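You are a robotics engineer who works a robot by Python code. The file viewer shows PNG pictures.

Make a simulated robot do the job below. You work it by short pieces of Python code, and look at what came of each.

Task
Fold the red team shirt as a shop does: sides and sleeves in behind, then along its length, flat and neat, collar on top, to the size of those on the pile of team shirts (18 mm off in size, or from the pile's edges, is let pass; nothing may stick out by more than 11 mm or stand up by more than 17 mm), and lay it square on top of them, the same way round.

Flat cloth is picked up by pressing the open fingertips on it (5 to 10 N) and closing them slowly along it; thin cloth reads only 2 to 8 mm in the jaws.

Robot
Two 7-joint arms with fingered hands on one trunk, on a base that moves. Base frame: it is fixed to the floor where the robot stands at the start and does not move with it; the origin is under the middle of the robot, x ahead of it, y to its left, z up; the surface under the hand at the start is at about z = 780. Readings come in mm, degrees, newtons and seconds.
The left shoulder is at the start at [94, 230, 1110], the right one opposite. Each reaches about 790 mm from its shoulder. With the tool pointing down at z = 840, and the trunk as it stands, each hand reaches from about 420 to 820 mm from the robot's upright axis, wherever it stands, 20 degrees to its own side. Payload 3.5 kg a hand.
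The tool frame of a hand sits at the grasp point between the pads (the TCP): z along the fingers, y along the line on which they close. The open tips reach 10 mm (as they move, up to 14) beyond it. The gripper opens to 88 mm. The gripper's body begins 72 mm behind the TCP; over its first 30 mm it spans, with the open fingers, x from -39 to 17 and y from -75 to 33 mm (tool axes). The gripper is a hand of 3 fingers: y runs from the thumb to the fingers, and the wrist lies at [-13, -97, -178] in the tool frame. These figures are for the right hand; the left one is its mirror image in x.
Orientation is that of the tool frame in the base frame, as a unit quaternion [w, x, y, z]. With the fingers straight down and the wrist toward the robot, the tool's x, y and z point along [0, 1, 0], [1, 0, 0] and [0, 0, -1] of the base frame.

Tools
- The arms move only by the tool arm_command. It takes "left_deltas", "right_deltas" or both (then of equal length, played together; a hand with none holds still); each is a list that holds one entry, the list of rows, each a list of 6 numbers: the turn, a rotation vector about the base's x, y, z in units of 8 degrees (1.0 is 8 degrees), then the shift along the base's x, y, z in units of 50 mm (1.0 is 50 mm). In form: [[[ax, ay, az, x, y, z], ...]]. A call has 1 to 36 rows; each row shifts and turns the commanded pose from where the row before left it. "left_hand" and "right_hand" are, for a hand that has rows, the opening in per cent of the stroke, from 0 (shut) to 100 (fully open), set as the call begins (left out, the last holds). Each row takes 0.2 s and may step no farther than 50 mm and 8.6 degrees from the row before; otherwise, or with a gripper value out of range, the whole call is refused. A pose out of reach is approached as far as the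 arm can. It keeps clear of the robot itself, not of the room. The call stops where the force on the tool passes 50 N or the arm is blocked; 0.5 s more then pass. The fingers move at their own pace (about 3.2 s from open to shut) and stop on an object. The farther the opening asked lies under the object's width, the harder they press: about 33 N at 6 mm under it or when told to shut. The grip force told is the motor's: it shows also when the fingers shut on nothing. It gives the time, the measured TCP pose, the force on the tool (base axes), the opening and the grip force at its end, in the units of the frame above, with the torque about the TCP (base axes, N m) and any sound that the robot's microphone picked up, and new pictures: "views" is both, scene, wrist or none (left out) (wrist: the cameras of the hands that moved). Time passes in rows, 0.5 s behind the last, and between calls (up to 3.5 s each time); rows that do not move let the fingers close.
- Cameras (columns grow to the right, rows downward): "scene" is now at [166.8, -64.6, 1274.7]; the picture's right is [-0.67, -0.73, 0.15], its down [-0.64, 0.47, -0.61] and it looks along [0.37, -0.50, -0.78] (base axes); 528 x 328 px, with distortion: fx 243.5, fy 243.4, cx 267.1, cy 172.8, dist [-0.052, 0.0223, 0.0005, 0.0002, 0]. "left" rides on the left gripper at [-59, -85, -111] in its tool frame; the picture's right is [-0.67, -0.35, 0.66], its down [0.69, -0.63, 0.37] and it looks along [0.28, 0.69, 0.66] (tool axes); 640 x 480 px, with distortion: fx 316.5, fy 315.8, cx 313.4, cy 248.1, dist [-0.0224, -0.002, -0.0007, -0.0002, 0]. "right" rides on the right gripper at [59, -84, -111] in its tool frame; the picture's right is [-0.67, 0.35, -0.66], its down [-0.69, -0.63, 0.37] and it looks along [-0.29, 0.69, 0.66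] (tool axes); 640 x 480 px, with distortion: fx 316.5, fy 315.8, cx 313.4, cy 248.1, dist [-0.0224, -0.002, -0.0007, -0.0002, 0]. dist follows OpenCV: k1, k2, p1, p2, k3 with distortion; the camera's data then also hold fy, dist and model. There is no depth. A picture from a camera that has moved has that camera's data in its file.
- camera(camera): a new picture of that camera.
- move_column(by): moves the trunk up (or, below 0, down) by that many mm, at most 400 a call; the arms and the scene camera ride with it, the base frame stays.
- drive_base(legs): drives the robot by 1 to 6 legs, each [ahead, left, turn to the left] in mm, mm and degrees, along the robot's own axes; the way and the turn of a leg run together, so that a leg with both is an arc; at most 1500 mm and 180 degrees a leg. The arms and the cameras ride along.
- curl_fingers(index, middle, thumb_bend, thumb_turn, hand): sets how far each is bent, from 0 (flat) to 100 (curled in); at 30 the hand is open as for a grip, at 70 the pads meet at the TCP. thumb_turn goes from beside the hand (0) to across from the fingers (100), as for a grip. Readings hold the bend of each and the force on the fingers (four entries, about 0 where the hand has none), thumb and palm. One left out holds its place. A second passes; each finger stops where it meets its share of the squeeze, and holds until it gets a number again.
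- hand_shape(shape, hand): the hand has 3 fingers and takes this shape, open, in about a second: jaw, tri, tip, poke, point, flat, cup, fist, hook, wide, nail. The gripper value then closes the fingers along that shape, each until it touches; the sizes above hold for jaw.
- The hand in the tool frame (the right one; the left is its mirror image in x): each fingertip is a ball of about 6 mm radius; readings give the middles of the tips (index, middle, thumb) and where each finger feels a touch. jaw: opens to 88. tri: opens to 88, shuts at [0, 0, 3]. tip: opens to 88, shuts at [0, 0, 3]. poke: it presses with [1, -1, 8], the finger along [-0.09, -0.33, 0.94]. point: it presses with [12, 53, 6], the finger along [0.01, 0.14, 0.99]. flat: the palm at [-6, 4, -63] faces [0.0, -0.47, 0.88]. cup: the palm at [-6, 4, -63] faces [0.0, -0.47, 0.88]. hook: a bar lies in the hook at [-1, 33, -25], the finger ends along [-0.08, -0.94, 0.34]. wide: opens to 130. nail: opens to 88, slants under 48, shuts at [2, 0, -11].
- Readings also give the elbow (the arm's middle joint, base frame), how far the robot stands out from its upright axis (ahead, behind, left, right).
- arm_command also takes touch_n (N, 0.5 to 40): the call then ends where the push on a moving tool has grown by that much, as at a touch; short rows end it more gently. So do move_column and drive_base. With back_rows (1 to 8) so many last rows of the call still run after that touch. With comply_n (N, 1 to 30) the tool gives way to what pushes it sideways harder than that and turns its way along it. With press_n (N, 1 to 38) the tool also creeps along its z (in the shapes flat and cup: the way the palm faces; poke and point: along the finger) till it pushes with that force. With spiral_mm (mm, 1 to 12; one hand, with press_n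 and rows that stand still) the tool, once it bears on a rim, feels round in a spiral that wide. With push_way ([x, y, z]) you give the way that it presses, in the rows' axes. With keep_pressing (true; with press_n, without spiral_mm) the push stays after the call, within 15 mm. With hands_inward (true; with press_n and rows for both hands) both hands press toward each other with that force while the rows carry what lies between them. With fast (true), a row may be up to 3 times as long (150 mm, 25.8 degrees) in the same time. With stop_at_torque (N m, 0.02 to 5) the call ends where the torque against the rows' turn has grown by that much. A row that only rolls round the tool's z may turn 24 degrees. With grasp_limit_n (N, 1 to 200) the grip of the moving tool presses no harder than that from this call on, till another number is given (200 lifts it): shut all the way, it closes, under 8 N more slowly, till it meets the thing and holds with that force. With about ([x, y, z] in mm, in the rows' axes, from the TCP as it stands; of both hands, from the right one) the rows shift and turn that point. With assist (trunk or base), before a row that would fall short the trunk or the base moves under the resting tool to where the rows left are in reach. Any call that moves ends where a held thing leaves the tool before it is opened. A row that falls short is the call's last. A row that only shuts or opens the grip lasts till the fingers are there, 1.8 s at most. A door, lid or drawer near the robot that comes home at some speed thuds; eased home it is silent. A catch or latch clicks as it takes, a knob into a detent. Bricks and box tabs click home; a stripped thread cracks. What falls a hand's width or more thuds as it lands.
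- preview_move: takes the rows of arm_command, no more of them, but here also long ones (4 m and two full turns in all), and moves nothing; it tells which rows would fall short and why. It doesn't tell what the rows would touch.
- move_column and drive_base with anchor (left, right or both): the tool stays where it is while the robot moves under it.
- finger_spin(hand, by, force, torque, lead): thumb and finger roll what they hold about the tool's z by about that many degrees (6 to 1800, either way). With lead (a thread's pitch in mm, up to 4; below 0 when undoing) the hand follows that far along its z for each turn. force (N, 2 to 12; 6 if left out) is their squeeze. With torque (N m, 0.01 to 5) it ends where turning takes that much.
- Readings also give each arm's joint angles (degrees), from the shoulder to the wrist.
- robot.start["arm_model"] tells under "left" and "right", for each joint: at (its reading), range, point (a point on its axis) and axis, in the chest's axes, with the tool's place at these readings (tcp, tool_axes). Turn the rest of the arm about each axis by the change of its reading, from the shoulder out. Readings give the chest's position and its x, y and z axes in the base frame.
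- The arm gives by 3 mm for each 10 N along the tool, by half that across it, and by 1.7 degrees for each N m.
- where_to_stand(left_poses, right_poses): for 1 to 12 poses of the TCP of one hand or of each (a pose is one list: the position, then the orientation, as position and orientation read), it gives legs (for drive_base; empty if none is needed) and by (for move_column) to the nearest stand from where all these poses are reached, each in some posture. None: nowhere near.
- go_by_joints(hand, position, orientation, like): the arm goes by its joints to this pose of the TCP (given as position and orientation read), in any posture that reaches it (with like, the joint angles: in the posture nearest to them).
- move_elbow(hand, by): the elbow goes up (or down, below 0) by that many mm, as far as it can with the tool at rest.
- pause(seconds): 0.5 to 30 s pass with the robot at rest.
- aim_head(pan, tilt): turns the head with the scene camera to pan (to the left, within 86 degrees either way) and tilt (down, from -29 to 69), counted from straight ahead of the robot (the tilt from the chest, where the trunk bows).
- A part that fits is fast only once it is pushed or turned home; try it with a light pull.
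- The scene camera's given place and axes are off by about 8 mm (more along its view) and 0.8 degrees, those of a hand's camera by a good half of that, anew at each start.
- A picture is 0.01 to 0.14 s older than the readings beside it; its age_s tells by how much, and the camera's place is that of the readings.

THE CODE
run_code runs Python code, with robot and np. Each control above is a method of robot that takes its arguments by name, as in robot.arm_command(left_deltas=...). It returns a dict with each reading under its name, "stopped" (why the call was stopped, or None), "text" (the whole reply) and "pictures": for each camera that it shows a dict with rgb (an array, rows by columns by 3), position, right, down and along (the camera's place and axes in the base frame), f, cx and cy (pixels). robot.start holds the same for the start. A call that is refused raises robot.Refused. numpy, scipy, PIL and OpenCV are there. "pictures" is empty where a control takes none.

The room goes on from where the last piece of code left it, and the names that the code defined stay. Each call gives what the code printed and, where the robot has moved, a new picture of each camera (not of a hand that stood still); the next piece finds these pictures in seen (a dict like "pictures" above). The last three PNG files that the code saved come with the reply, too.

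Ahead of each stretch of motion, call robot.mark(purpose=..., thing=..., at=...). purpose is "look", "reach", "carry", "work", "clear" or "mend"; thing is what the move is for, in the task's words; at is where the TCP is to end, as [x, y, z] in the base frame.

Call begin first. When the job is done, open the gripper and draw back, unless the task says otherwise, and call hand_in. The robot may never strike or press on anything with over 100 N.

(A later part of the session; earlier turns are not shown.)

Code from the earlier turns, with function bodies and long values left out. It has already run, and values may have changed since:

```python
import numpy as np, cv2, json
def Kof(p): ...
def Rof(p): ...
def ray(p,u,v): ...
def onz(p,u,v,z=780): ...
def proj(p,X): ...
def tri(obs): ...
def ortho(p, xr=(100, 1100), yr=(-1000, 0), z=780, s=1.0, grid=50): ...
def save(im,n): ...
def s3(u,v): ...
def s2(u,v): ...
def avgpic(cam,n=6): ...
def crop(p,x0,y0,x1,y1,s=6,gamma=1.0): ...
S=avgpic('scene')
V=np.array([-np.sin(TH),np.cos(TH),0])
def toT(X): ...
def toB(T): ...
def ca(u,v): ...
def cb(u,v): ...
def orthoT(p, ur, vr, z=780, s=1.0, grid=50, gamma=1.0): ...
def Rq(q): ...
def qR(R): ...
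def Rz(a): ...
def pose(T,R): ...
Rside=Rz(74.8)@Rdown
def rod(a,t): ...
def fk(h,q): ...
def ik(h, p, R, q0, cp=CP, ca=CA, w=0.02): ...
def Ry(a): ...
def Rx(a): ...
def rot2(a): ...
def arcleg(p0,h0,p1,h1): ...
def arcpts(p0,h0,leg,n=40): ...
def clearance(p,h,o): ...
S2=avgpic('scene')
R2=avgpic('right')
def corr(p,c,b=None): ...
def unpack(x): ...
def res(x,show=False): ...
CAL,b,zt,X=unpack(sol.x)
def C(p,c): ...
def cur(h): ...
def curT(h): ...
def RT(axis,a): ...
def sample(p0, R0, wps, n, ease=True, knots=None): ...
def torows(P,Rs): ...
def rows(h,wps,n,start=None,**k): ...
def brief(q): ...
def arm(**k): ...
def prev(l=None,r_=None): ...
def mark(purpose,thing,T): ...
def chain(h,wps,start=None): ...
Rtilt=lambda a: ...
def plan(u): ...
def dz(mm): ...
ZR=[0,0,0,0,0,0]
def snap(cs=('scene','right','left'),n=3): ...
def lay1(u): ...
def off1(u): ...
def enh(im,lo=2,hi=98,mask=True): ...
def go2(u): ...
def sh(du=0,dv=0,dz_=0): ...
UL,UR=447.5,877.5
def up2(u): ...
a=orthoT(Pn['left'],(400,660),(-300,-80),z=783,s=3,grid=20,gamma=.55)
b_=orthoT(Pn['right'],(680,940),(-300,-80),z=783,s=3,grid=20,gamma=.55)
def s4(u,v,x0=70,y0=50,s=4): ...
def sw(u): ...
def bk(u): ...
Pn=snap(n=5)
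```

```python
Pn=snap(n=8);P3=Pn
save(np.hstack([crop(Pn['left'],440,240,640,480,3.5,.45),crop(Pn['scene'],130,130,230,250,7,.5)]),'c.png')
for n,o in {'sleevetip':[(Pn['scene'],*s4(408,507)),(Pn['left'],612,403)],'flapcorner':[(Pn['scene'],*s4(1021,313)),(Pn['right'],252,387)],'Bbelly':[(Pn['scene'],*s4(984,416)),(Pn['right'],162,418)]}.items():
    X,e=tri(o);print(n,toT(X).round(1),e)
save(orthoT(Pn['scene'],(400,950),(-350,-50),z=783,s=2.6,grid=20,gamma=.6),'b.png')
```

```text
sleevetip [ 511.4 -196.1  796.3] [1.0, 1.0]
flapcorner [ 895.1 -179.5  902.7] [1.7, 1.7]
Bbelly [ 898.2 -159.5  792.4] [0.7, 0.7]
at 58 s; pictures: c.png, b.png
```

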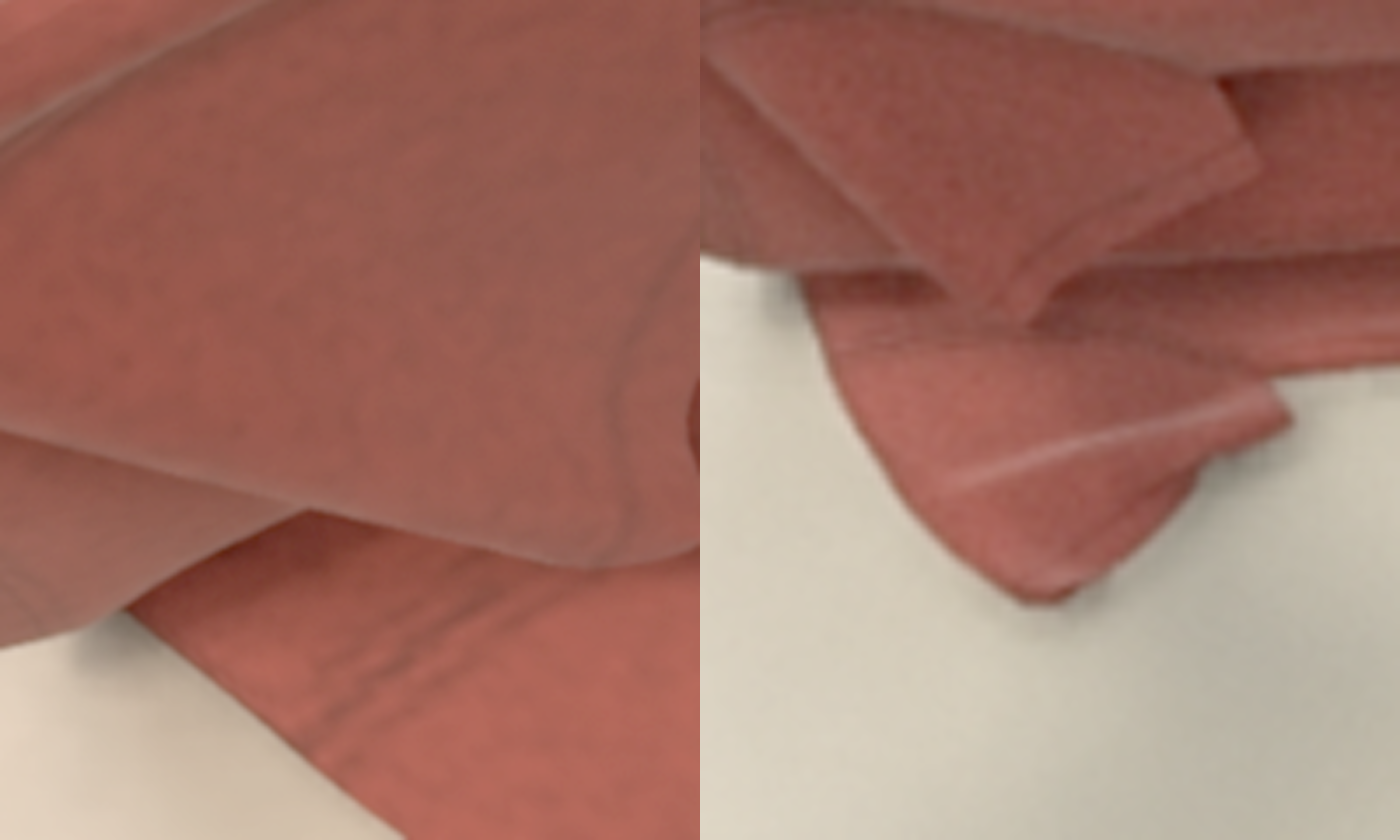

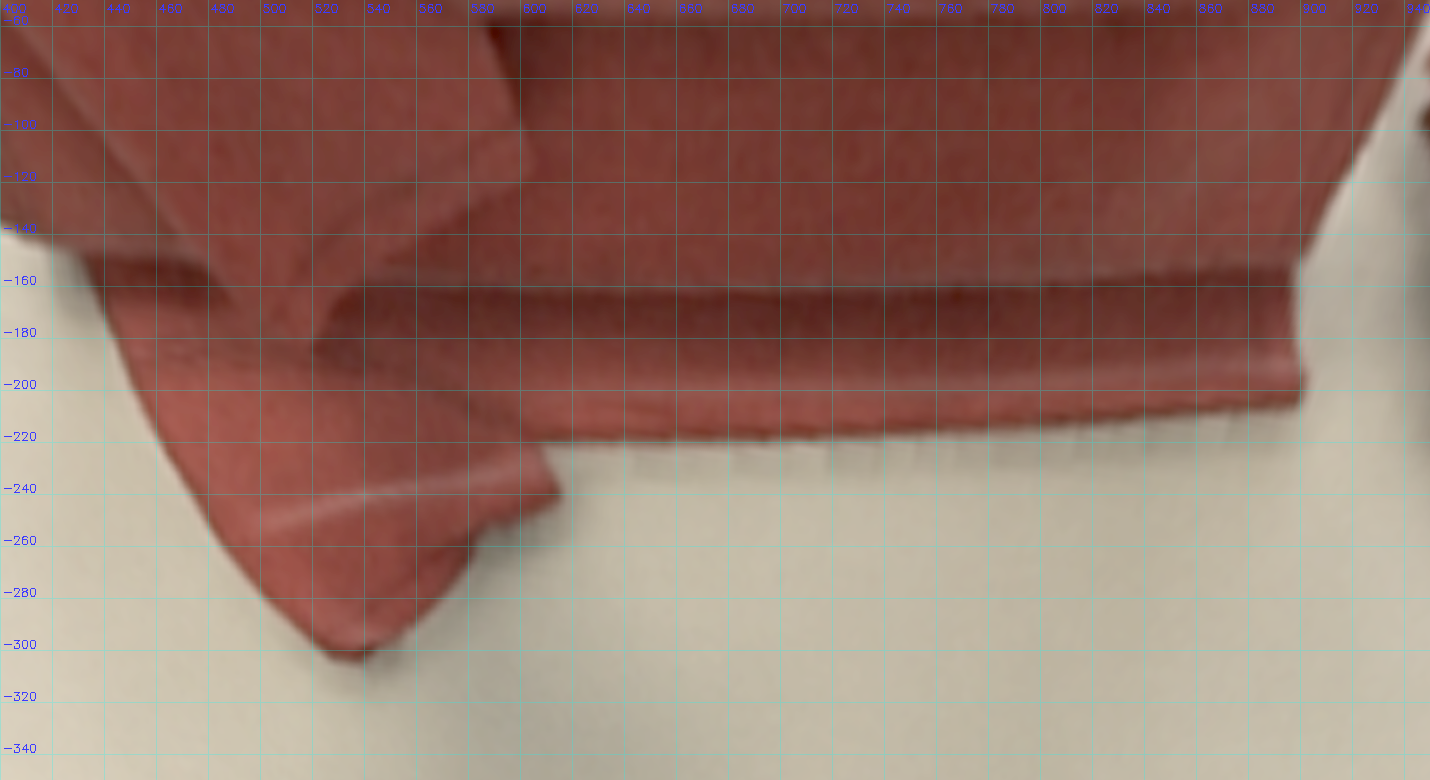

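```python
mark("work","red team shirt",(447,-314,800))
def lay2(u,dv=0): return [((u,-143,952),Rtilt(-18)),((u,-146,934),Rtilt(-19)),((u,-195,888),Rtilt(-22)),((u,-245,839),Rtilt(-25)),((u,-276+dv,829),Rtilt(-25)),((u,-300+dv,814),Rtilt(-25)),((u,-314+dv,800),Rtilt(-25))]
l_,r_=rows('left',lay2(UL),22),rows('right',lay2(UR,-2),22)
prev(l_,r_)
q=arm(left_deltas=l_,right_deltas=r_)
Pn=snap(n=5)
save(orthoT(Pn['scene'],(380,950),(-420,-80),z=790,s=2.4,grid=20,gamma=.6),'b.png')
save(np.hstack([crop(Pn['left'],0,0,640,480,1.3,.55),crop(Pn['right'],0,0,640,480,1.3,.55)]),'a.png')
```

```text
every row is in reach
left fingertips at the last pose, as now bent (base frame): [[356.0, -418.0, 798.0], [342.0, -414.0, 797.0], [348.0, -427.0, 793.0]]
right fingertips at the last pose, as now bent (base frame): [[760.0, -532.0, 798.0], [775.0, -534.0, 797.0], [762.0, -543.0, 793.0]]
t 62.8 stopped None {"left joints allow a turn about the tool's z of": [310.0, -100.0], "right joints allow a turn about the tool's z of": [110.0, -310.0]}
left T [ 447.8 -313.7  800.5] zT [ 0.    0.42 -0.91] yT [0.01 0.91 0.42] F_T [0.4 1.8 2.6] w 0.0 g 32.7 ff [0.0, 0.1, 0.0, 0.0, 0.0, 0.0] q [ 66.  72. -87. 133.  20. -88. 132.]
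right T [ 878.  -316.2  800. ] zT [-0.    0.42 -0.91] yT [-0.    0.91  0.42] F_T [-0.   0.1  0.9] w 0.0 g 33.3 ff [0.0, 0.0, 0.0, 0.0, 0.0, 0.0] q [ 46.  69. -62. 132.  17. -82. 114.]
at 63 s; pictures: scene, right, left, b.png, a.png
```

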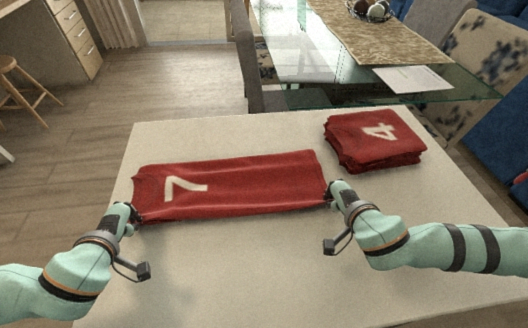

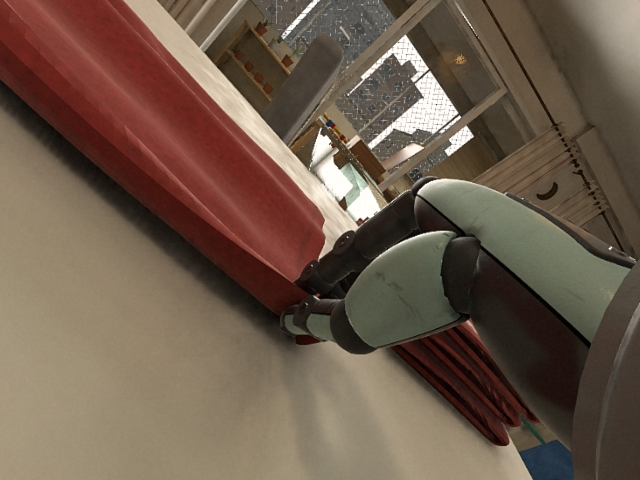

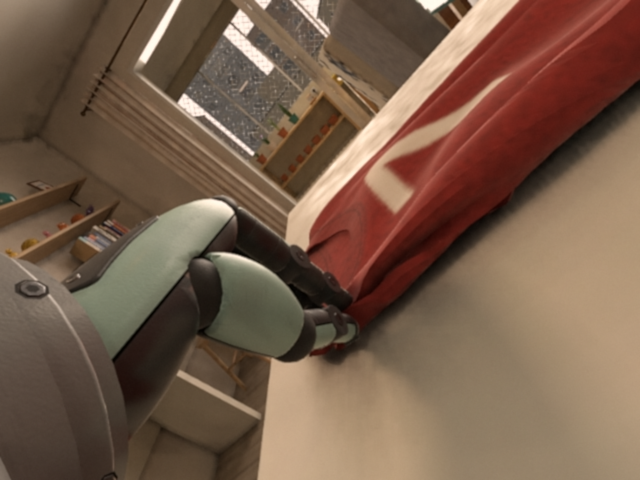

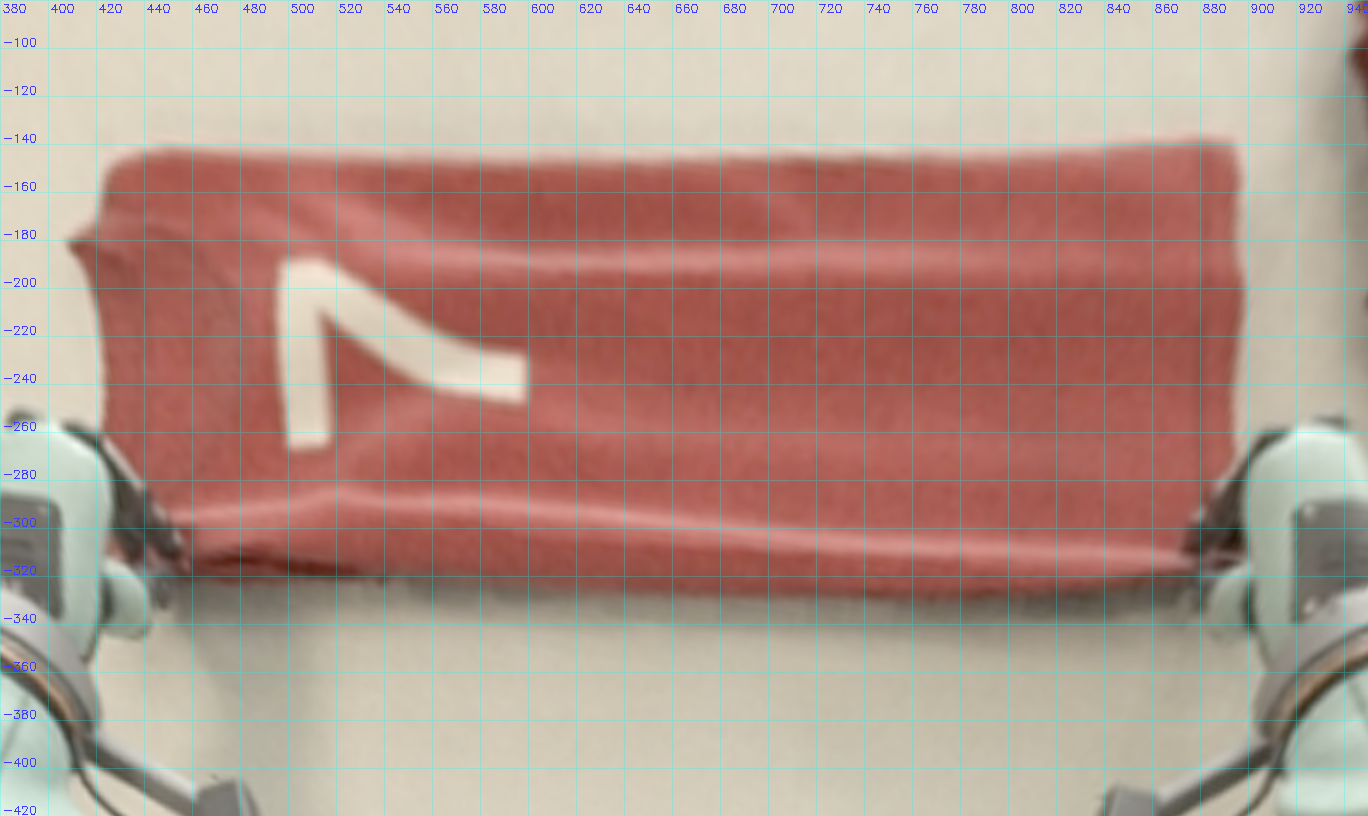

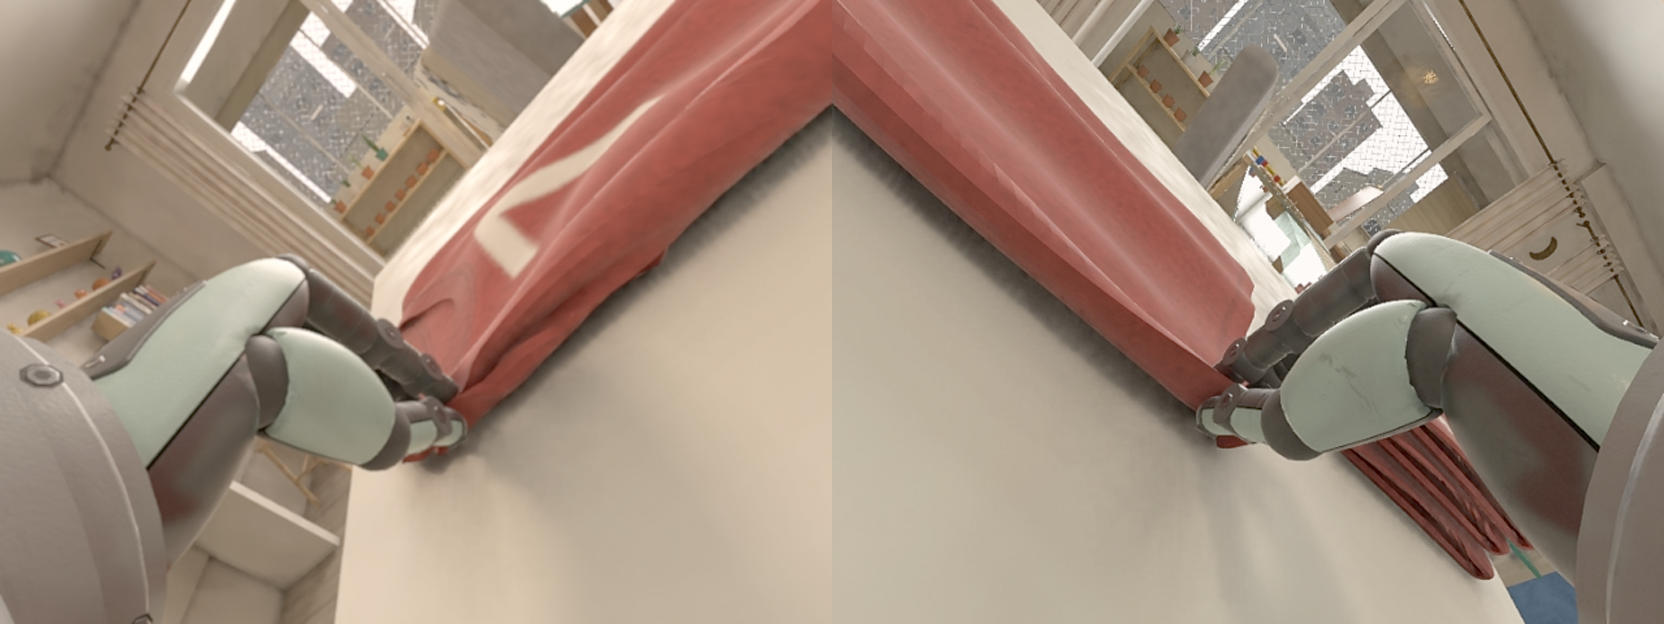

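```python
P4=Pn
q=arm(left_deltas=rows('left',[((UL,-328,799),Rtilt(-25))],4),right_deltas=rows('right',[((UR,-329,799),Rtilt(-25))],4))
Pn=snap(n=5)
save(np.vstack([orthoT(P['scene'],(380,950),(-380,-110),z=790,s=2.4,grid=20,gamma=.6) for P in (P4,Pn)]),'b.png')
save(np.hstack([crop(Pn['left'],260,0,640,380,2.2,.5),crop(Pn['right'],0,0,380,380,2.2,.5)]),'a.png')
```

```text
t 63.9 stopped None {"left joints allow a turn about the tool's z of": [310.0, -100.0], "right joints allow a turn about the tool's z of": [100.0, -310.0]}
left T [ 447.3 -328.1  799.2] zT [-0.    0.43 -0.9 ] yT [-0.    0.9   0.43] F_T [-0.9  1.7  2.3] w 0.0 g 33.2 ff [0.0, 0.1, 0.1, 0.1, 0.0, 0.0] q [ 64.  72. -86. 136.  18. -92. 134.]
right T [ 877.3 -329.3  799.4] zT [-0.01  0.43 -0.9 ] yT [-0.    0.9   0.43] F_T [-1.  -0.2  0.4] w 0.0 g 33.0 ff [0.0, 0.0, 0.1, 0.0, 0.0, 0.0] q [ 44.  70. -62. 134.  16. -83. 115.]
at 64 s; pictures: scene, right, left, b.png, a.png
```

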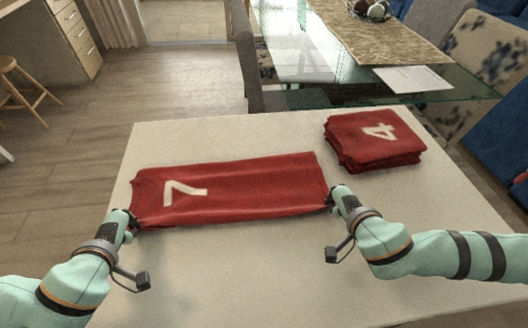

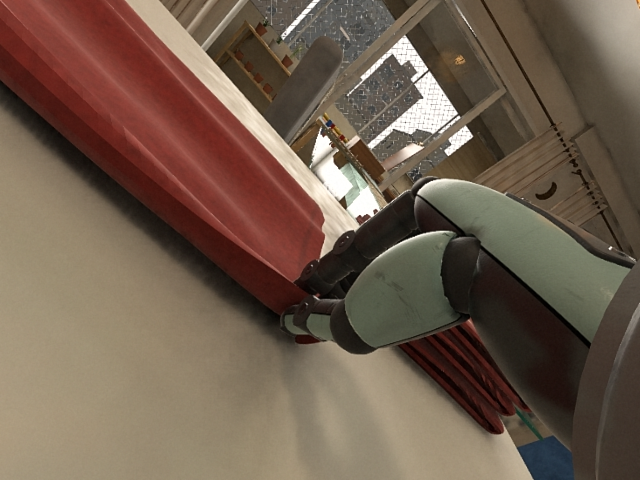

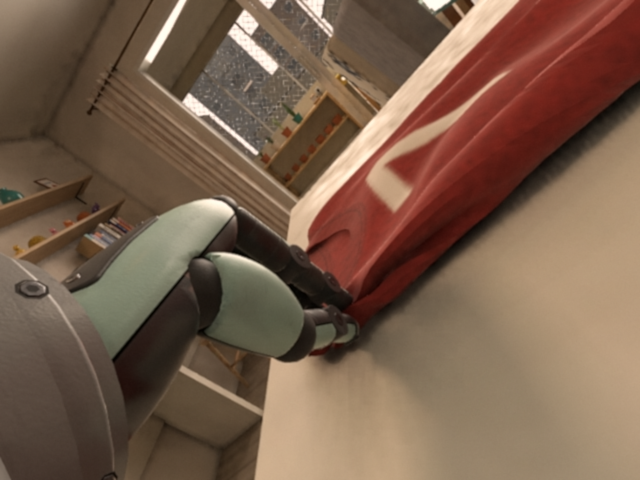

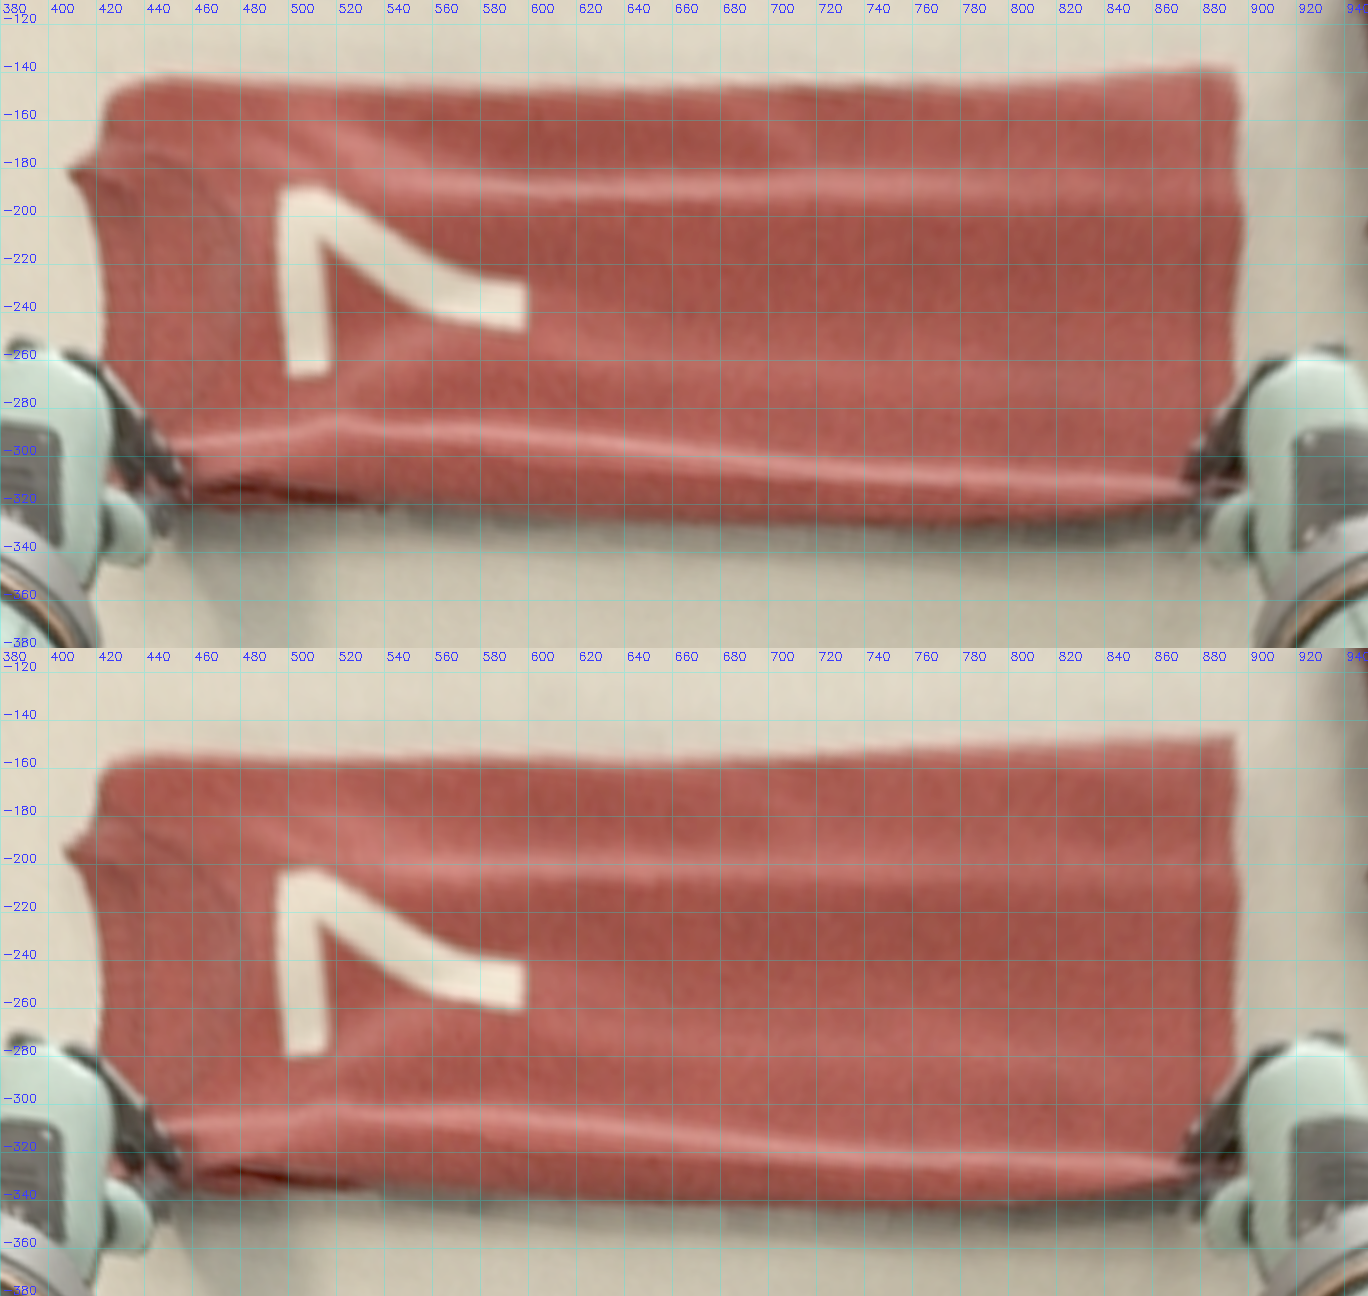

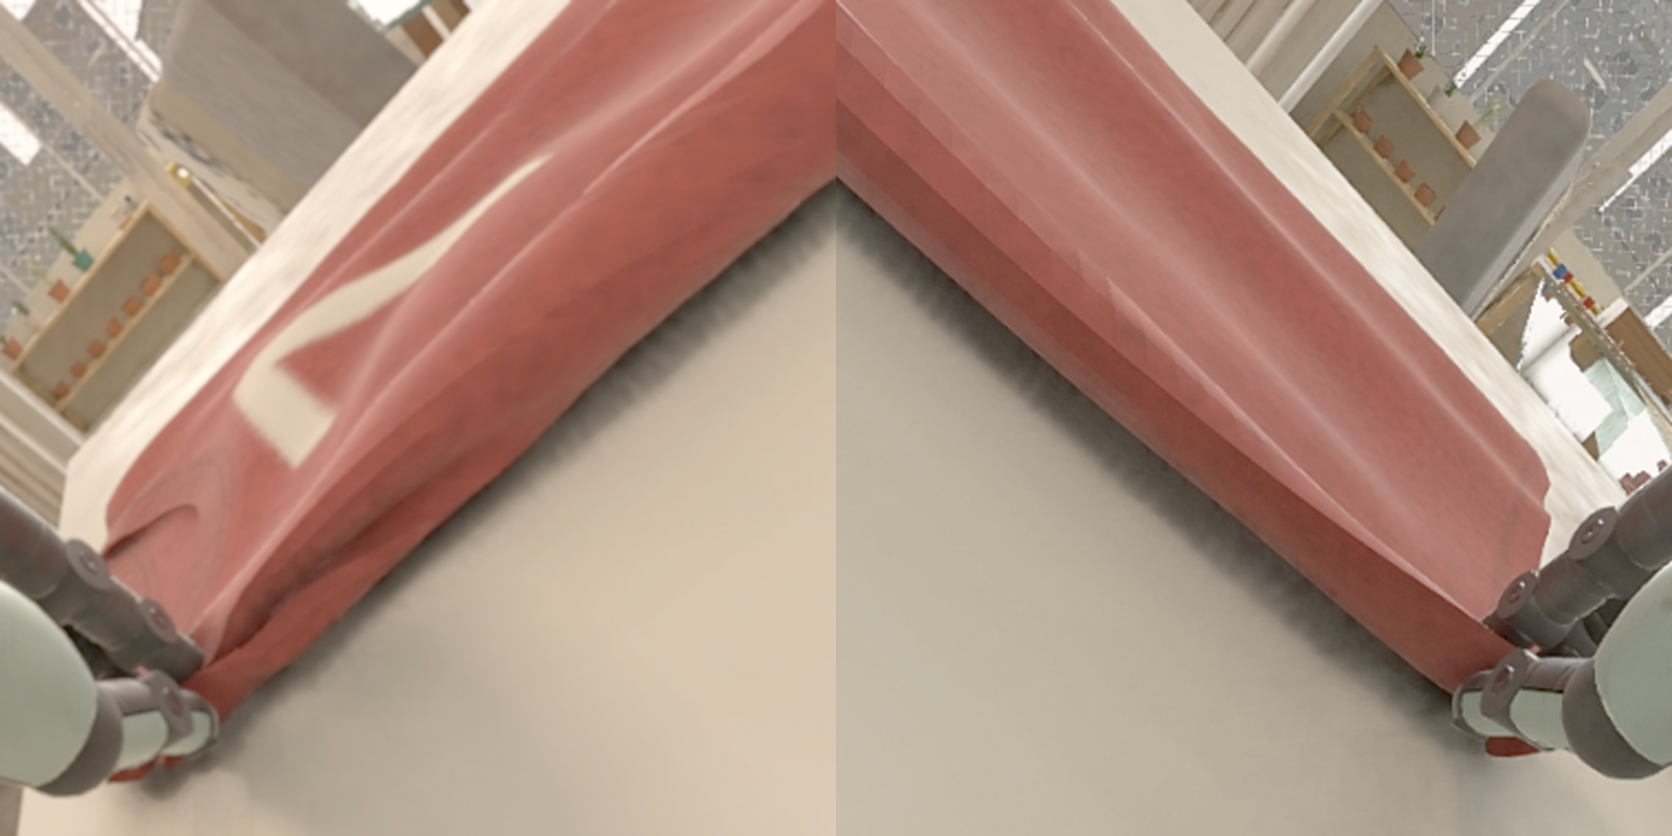

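```python
mark("clear","red team shirt",(447,-335,860))
def off2(u): return [((u,-339,818),Rtilt(-23)),((u,-336,860),Rtilt(-10))]
l_=[ZR]*4+rows('left',off2(UL),6);r_=[ZR]*4+rows('right',off2(UR),6)
q=arm(left_deltas=l_,right_deltas=r_,left_hand=24,right_hand=24)
Pn=snap(n=8);P5=Pn
save(orthoT(Pn['scene'],(380,950),(-400,-110),z=790,s=2.6,grid=20,gamma=.6),'b.png')
save(np.hstack([crop(Pn['left'],200,0,640,480,1.8,.5),crop(Pn['right'],0,0,440,480,1.8,.5)]),'a.png')
```

```text
t 67.0 stopped None {"left joints allow a turn about the tool's z of": [50.0, -30.0], "right joints allow a turn about the tool's z of": [40.0, -310.0]}
left T [ 447.7 -336.2  859.4] zT [-0.    0.17 -0.98] yT [0.   0.98 0.17] F_T [-0.2 -0.3 -0.8] w 22.1 g 0.0 ff [0.0, 0.0, 0.0, 0.1, 0.0, 0.1] q [ 79.  80. -82. 140.  53. -85. 120.]
right T [ 878.  -335.5  860.4] zT [ 0.01  0.17 -0.98] yT [0.   0.98 0.17] F_T [-0.1 -2.   0.6] w 21.8 g 0.0 ff [0.0, 0.0, 0.0, 0.0, 0.2, 0.0] q [ 57.  75. -55. 137.  56. -90. 107.]
at 67 s; pictures: scene, right, left, b.png, a.png
```

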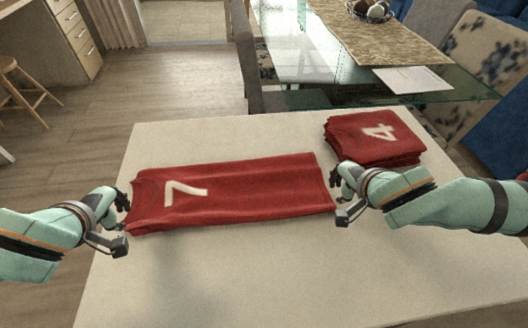

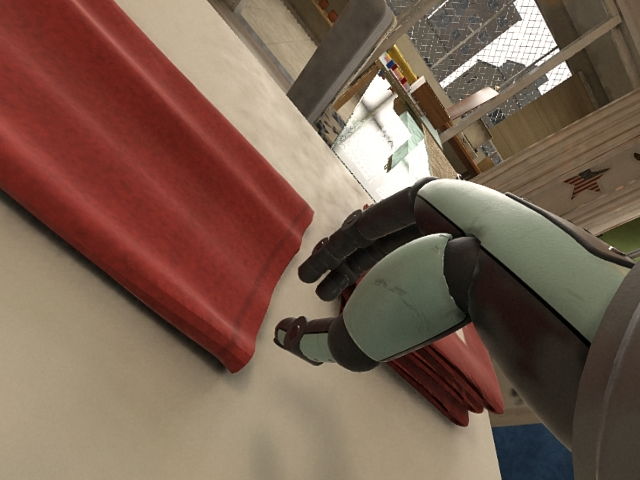

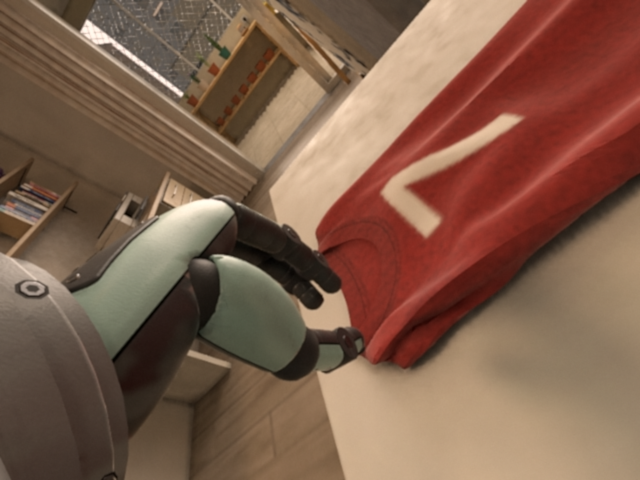

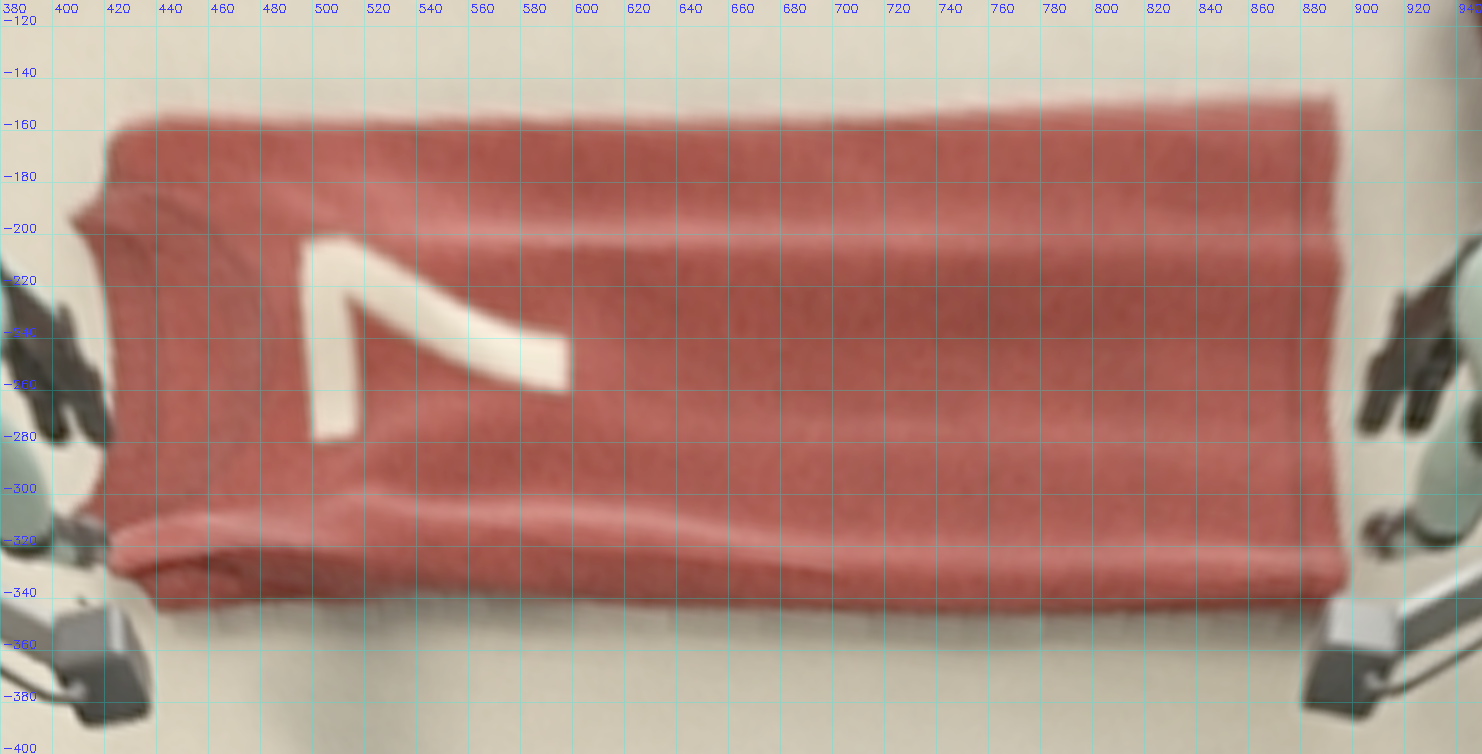

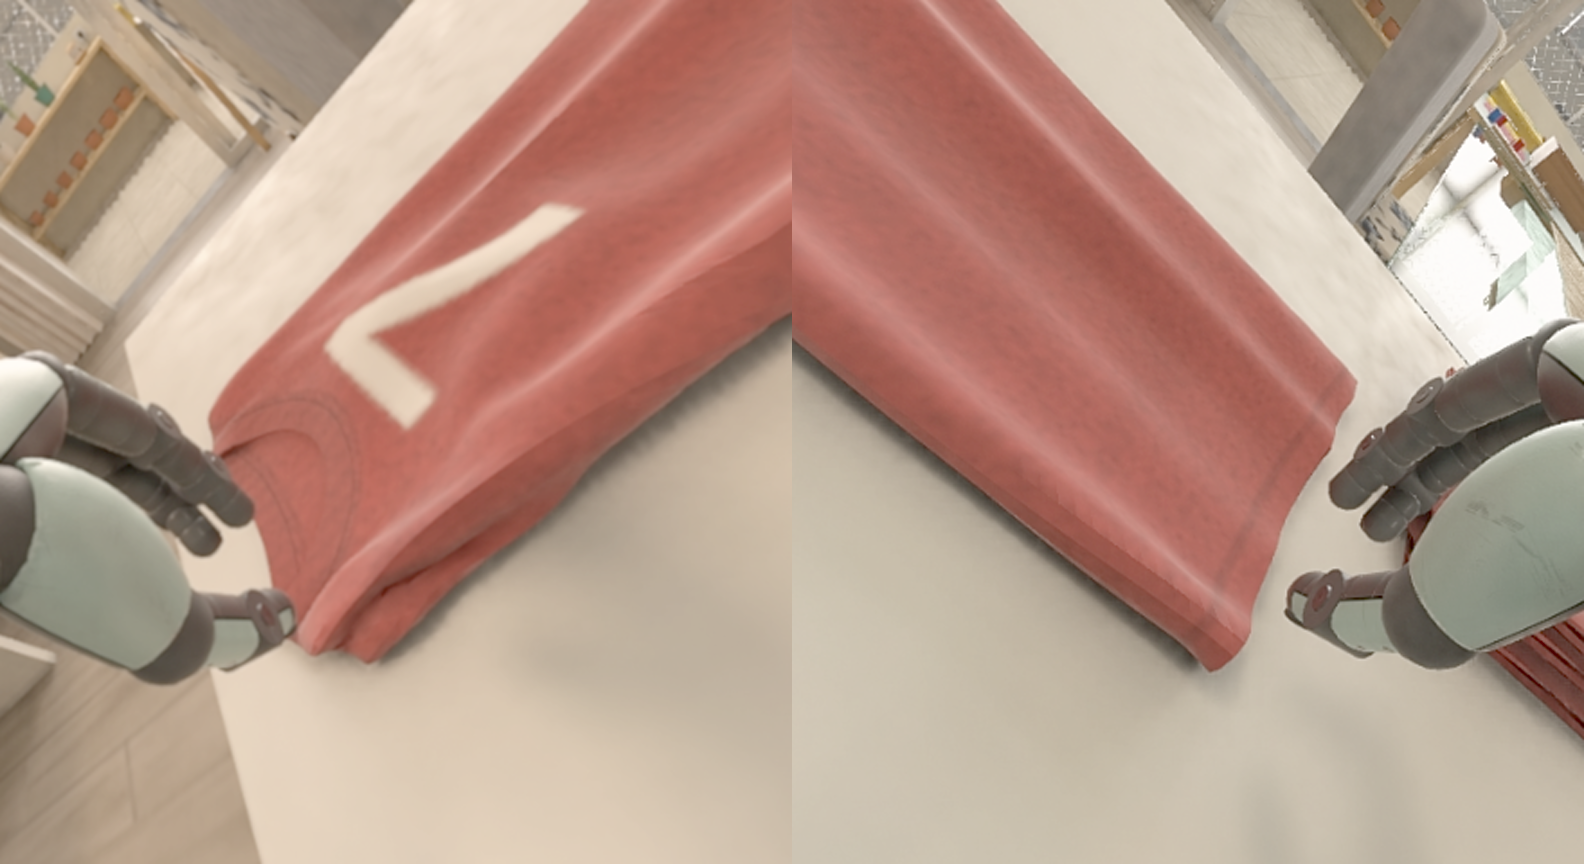

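```python
def lc(u,v): return (200+(u+.5)/1.8-.5,(v+.5)/1.8-.5)
def rc(u,v): return ((u-792+.5)/1.8-.5,(v+.5)/1.8-.5)
def fromortho(p,u,v,z=790): return tuple(proj(p,toB((u,v,z)))[0])
def oo(x,y): return fromortho(Pn['scene'],380+x/2.6,-110-y/2.6)
pp={'7d':(oo(302,240),'left',lc(323,345)),'7a':(oo(313,442),'left',lc(405,430)),'7a2':(oo(358,435),'left',lc(438,396)),'7b':(oo(569,338),'left',lc(548,204)),'7c':(oo(570,392),'left',lc(587,210)),
'pleatlow':(oo(160,612),'left',lc(368,664)),'pleattop':(oo(108,568),'left',lc(315,656)),'hemfar':(oo(1336,96),'right',rc(1357,380)),'hemneartop':(oo(1349,578),'right',rc(1249,636)),'hembump':(oo(1343,262),'right',rc(1335,436))}
for n,(a,c,b_) in pp.items():
    X,e=tri([(Pn['scene'],*a),(Pn[c],*b_)]);print(n,toT(X).round(1),e)
save(np.hstack([crop(Pn['left'],330,180,560,400,4,.45),crop(Pn['right'],150,180,330,400,4,.45)]),'a.png')
```

```text
7d [ 500.1 -211.2  800.6] [0.1, 0.1]
7a [ 500.5 -280.3  791.2] [0.4, 0.4]
7a2 [ 518. -278.  791.] [0.0, 0.0]
7b [ 599.8 -243.6  794. ] [0.6, 0.6]
7c [ 600.3 -265.8  797. ] [0.0, 0.0]
pleatlow [ 428.5 -330.7  762.5] [0.2, 0.2]
pleattop [ 406.  -310.6  758.2] [0.9, 0.9]
hemfar [ 892.4 -149.4  792.5] [0.3, 0.3]
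hemneartop [ 884.7 -349.5  820.4] [0.0, 0.0]
hembump [ 891.1 -220.1  801.4] [0.2, 0.2]
at 67 s; pictures: a.png
```

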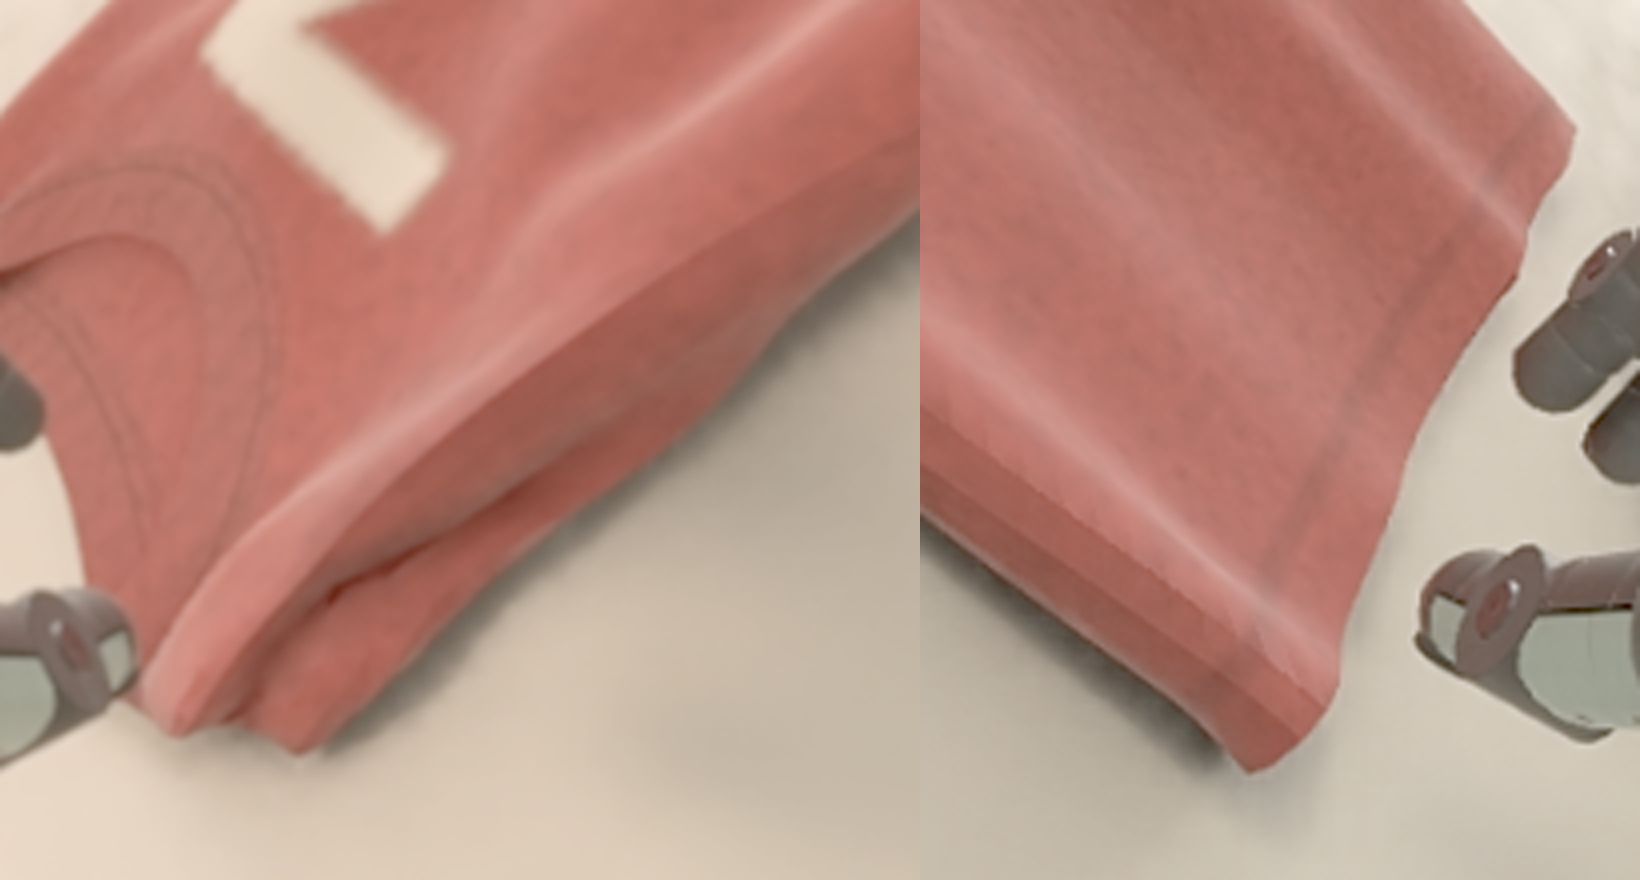

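```python
a=orthoT(C(R2,'right'),(1200,2800),(-1200,800),z=0,s=.4,grid=100,gamma=.7)
b_=orthoT(C(S2,'scene'),(1200,2800),(-1200,800),z=0,s=.4,grid=100,gamma=.7)
c_=orthoT(C(S,'scene'),(1200,2800),(-1200,800),z=0,s=.4,grid=100,gamma=.7)
save(np.hstack([a,b_,c_]),'a.png')
save(orthoT(Pn['scene'],(330,1330),(-600,100),z=zt+3,s=1.4,gamma=.8),'b.png')
RLu=Rz(-90)@Rside; RRu=Rz(90)@Rside     # y_tool=+u ; y_tool=-u
def tu(a,R): return RT(V,a)@R            # a>0: fingers point toward the collar end (-u)
print(toT(RLu[:,1]).round(2),toT(RRu[:,1]).round(2),toT(tu(25,RLu)[:,2]).round(2))
def ws(l,r_): print(robot.where_to_stand(left_poses=[pose(*x) for x in l],right_poses=[pose(*x) for x in r_])['text'].replace('\n',' | '))
print('pick a');ws([((655,-318,790),RLu),((655,-318,1050),RLu)],[((655,-185,790),RRu),((655,-185,1050),RRu)])
print('pick a2');ws([((655,-185,790),RLu),((655,-185,1050),RLu)],[((655,-318,790),RRu),((655,-318,1050),RRu)])
print('pick c');ws([((655,-318,790),RRu),((655,-318,1050),RRu)],[((655,-185,790),RRu),((655,-185,1050),RRu)])
print('place a');ws([((940,-218,1070),RLu),((1175,-198,865),tu(25,RLu))],[((930,-82,1070),RRu),((1165,-62,865),tu(25,RRu))])
print('place c');ws([((940,-218,1070),RRu),((1175,-198,865),tu(25,RRu))],[((930,-82,1070),RRu),((1165,-62,865),tu(25,RRu))])
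```

```text
[1. 0. 0.] [-1.  0.  0.] [-0.42  0.   -0.91]
pick a
legs: [[75.0, -75.0, 0.0], [0.0, 0.0, 15.0]] | by: 0.0
pick a2
legs: [[75.0, 0.0, 0.0], [0.0, 0.0, -15.0]] | by: 0.0
pick c
legs: [[75.0, 0.0, 0.0]] | by: 0.0
place a
legs: [[600.0, -825.0, 0.0], [0.0, 0.0, 60.0]] | by: 0.0
place c
legs: [[600.0, -825.0, 0.0], [0.0, 0.0, 90.0]] | by: 100.0
at 67 s; pictures: scene, a.png, b.png
```

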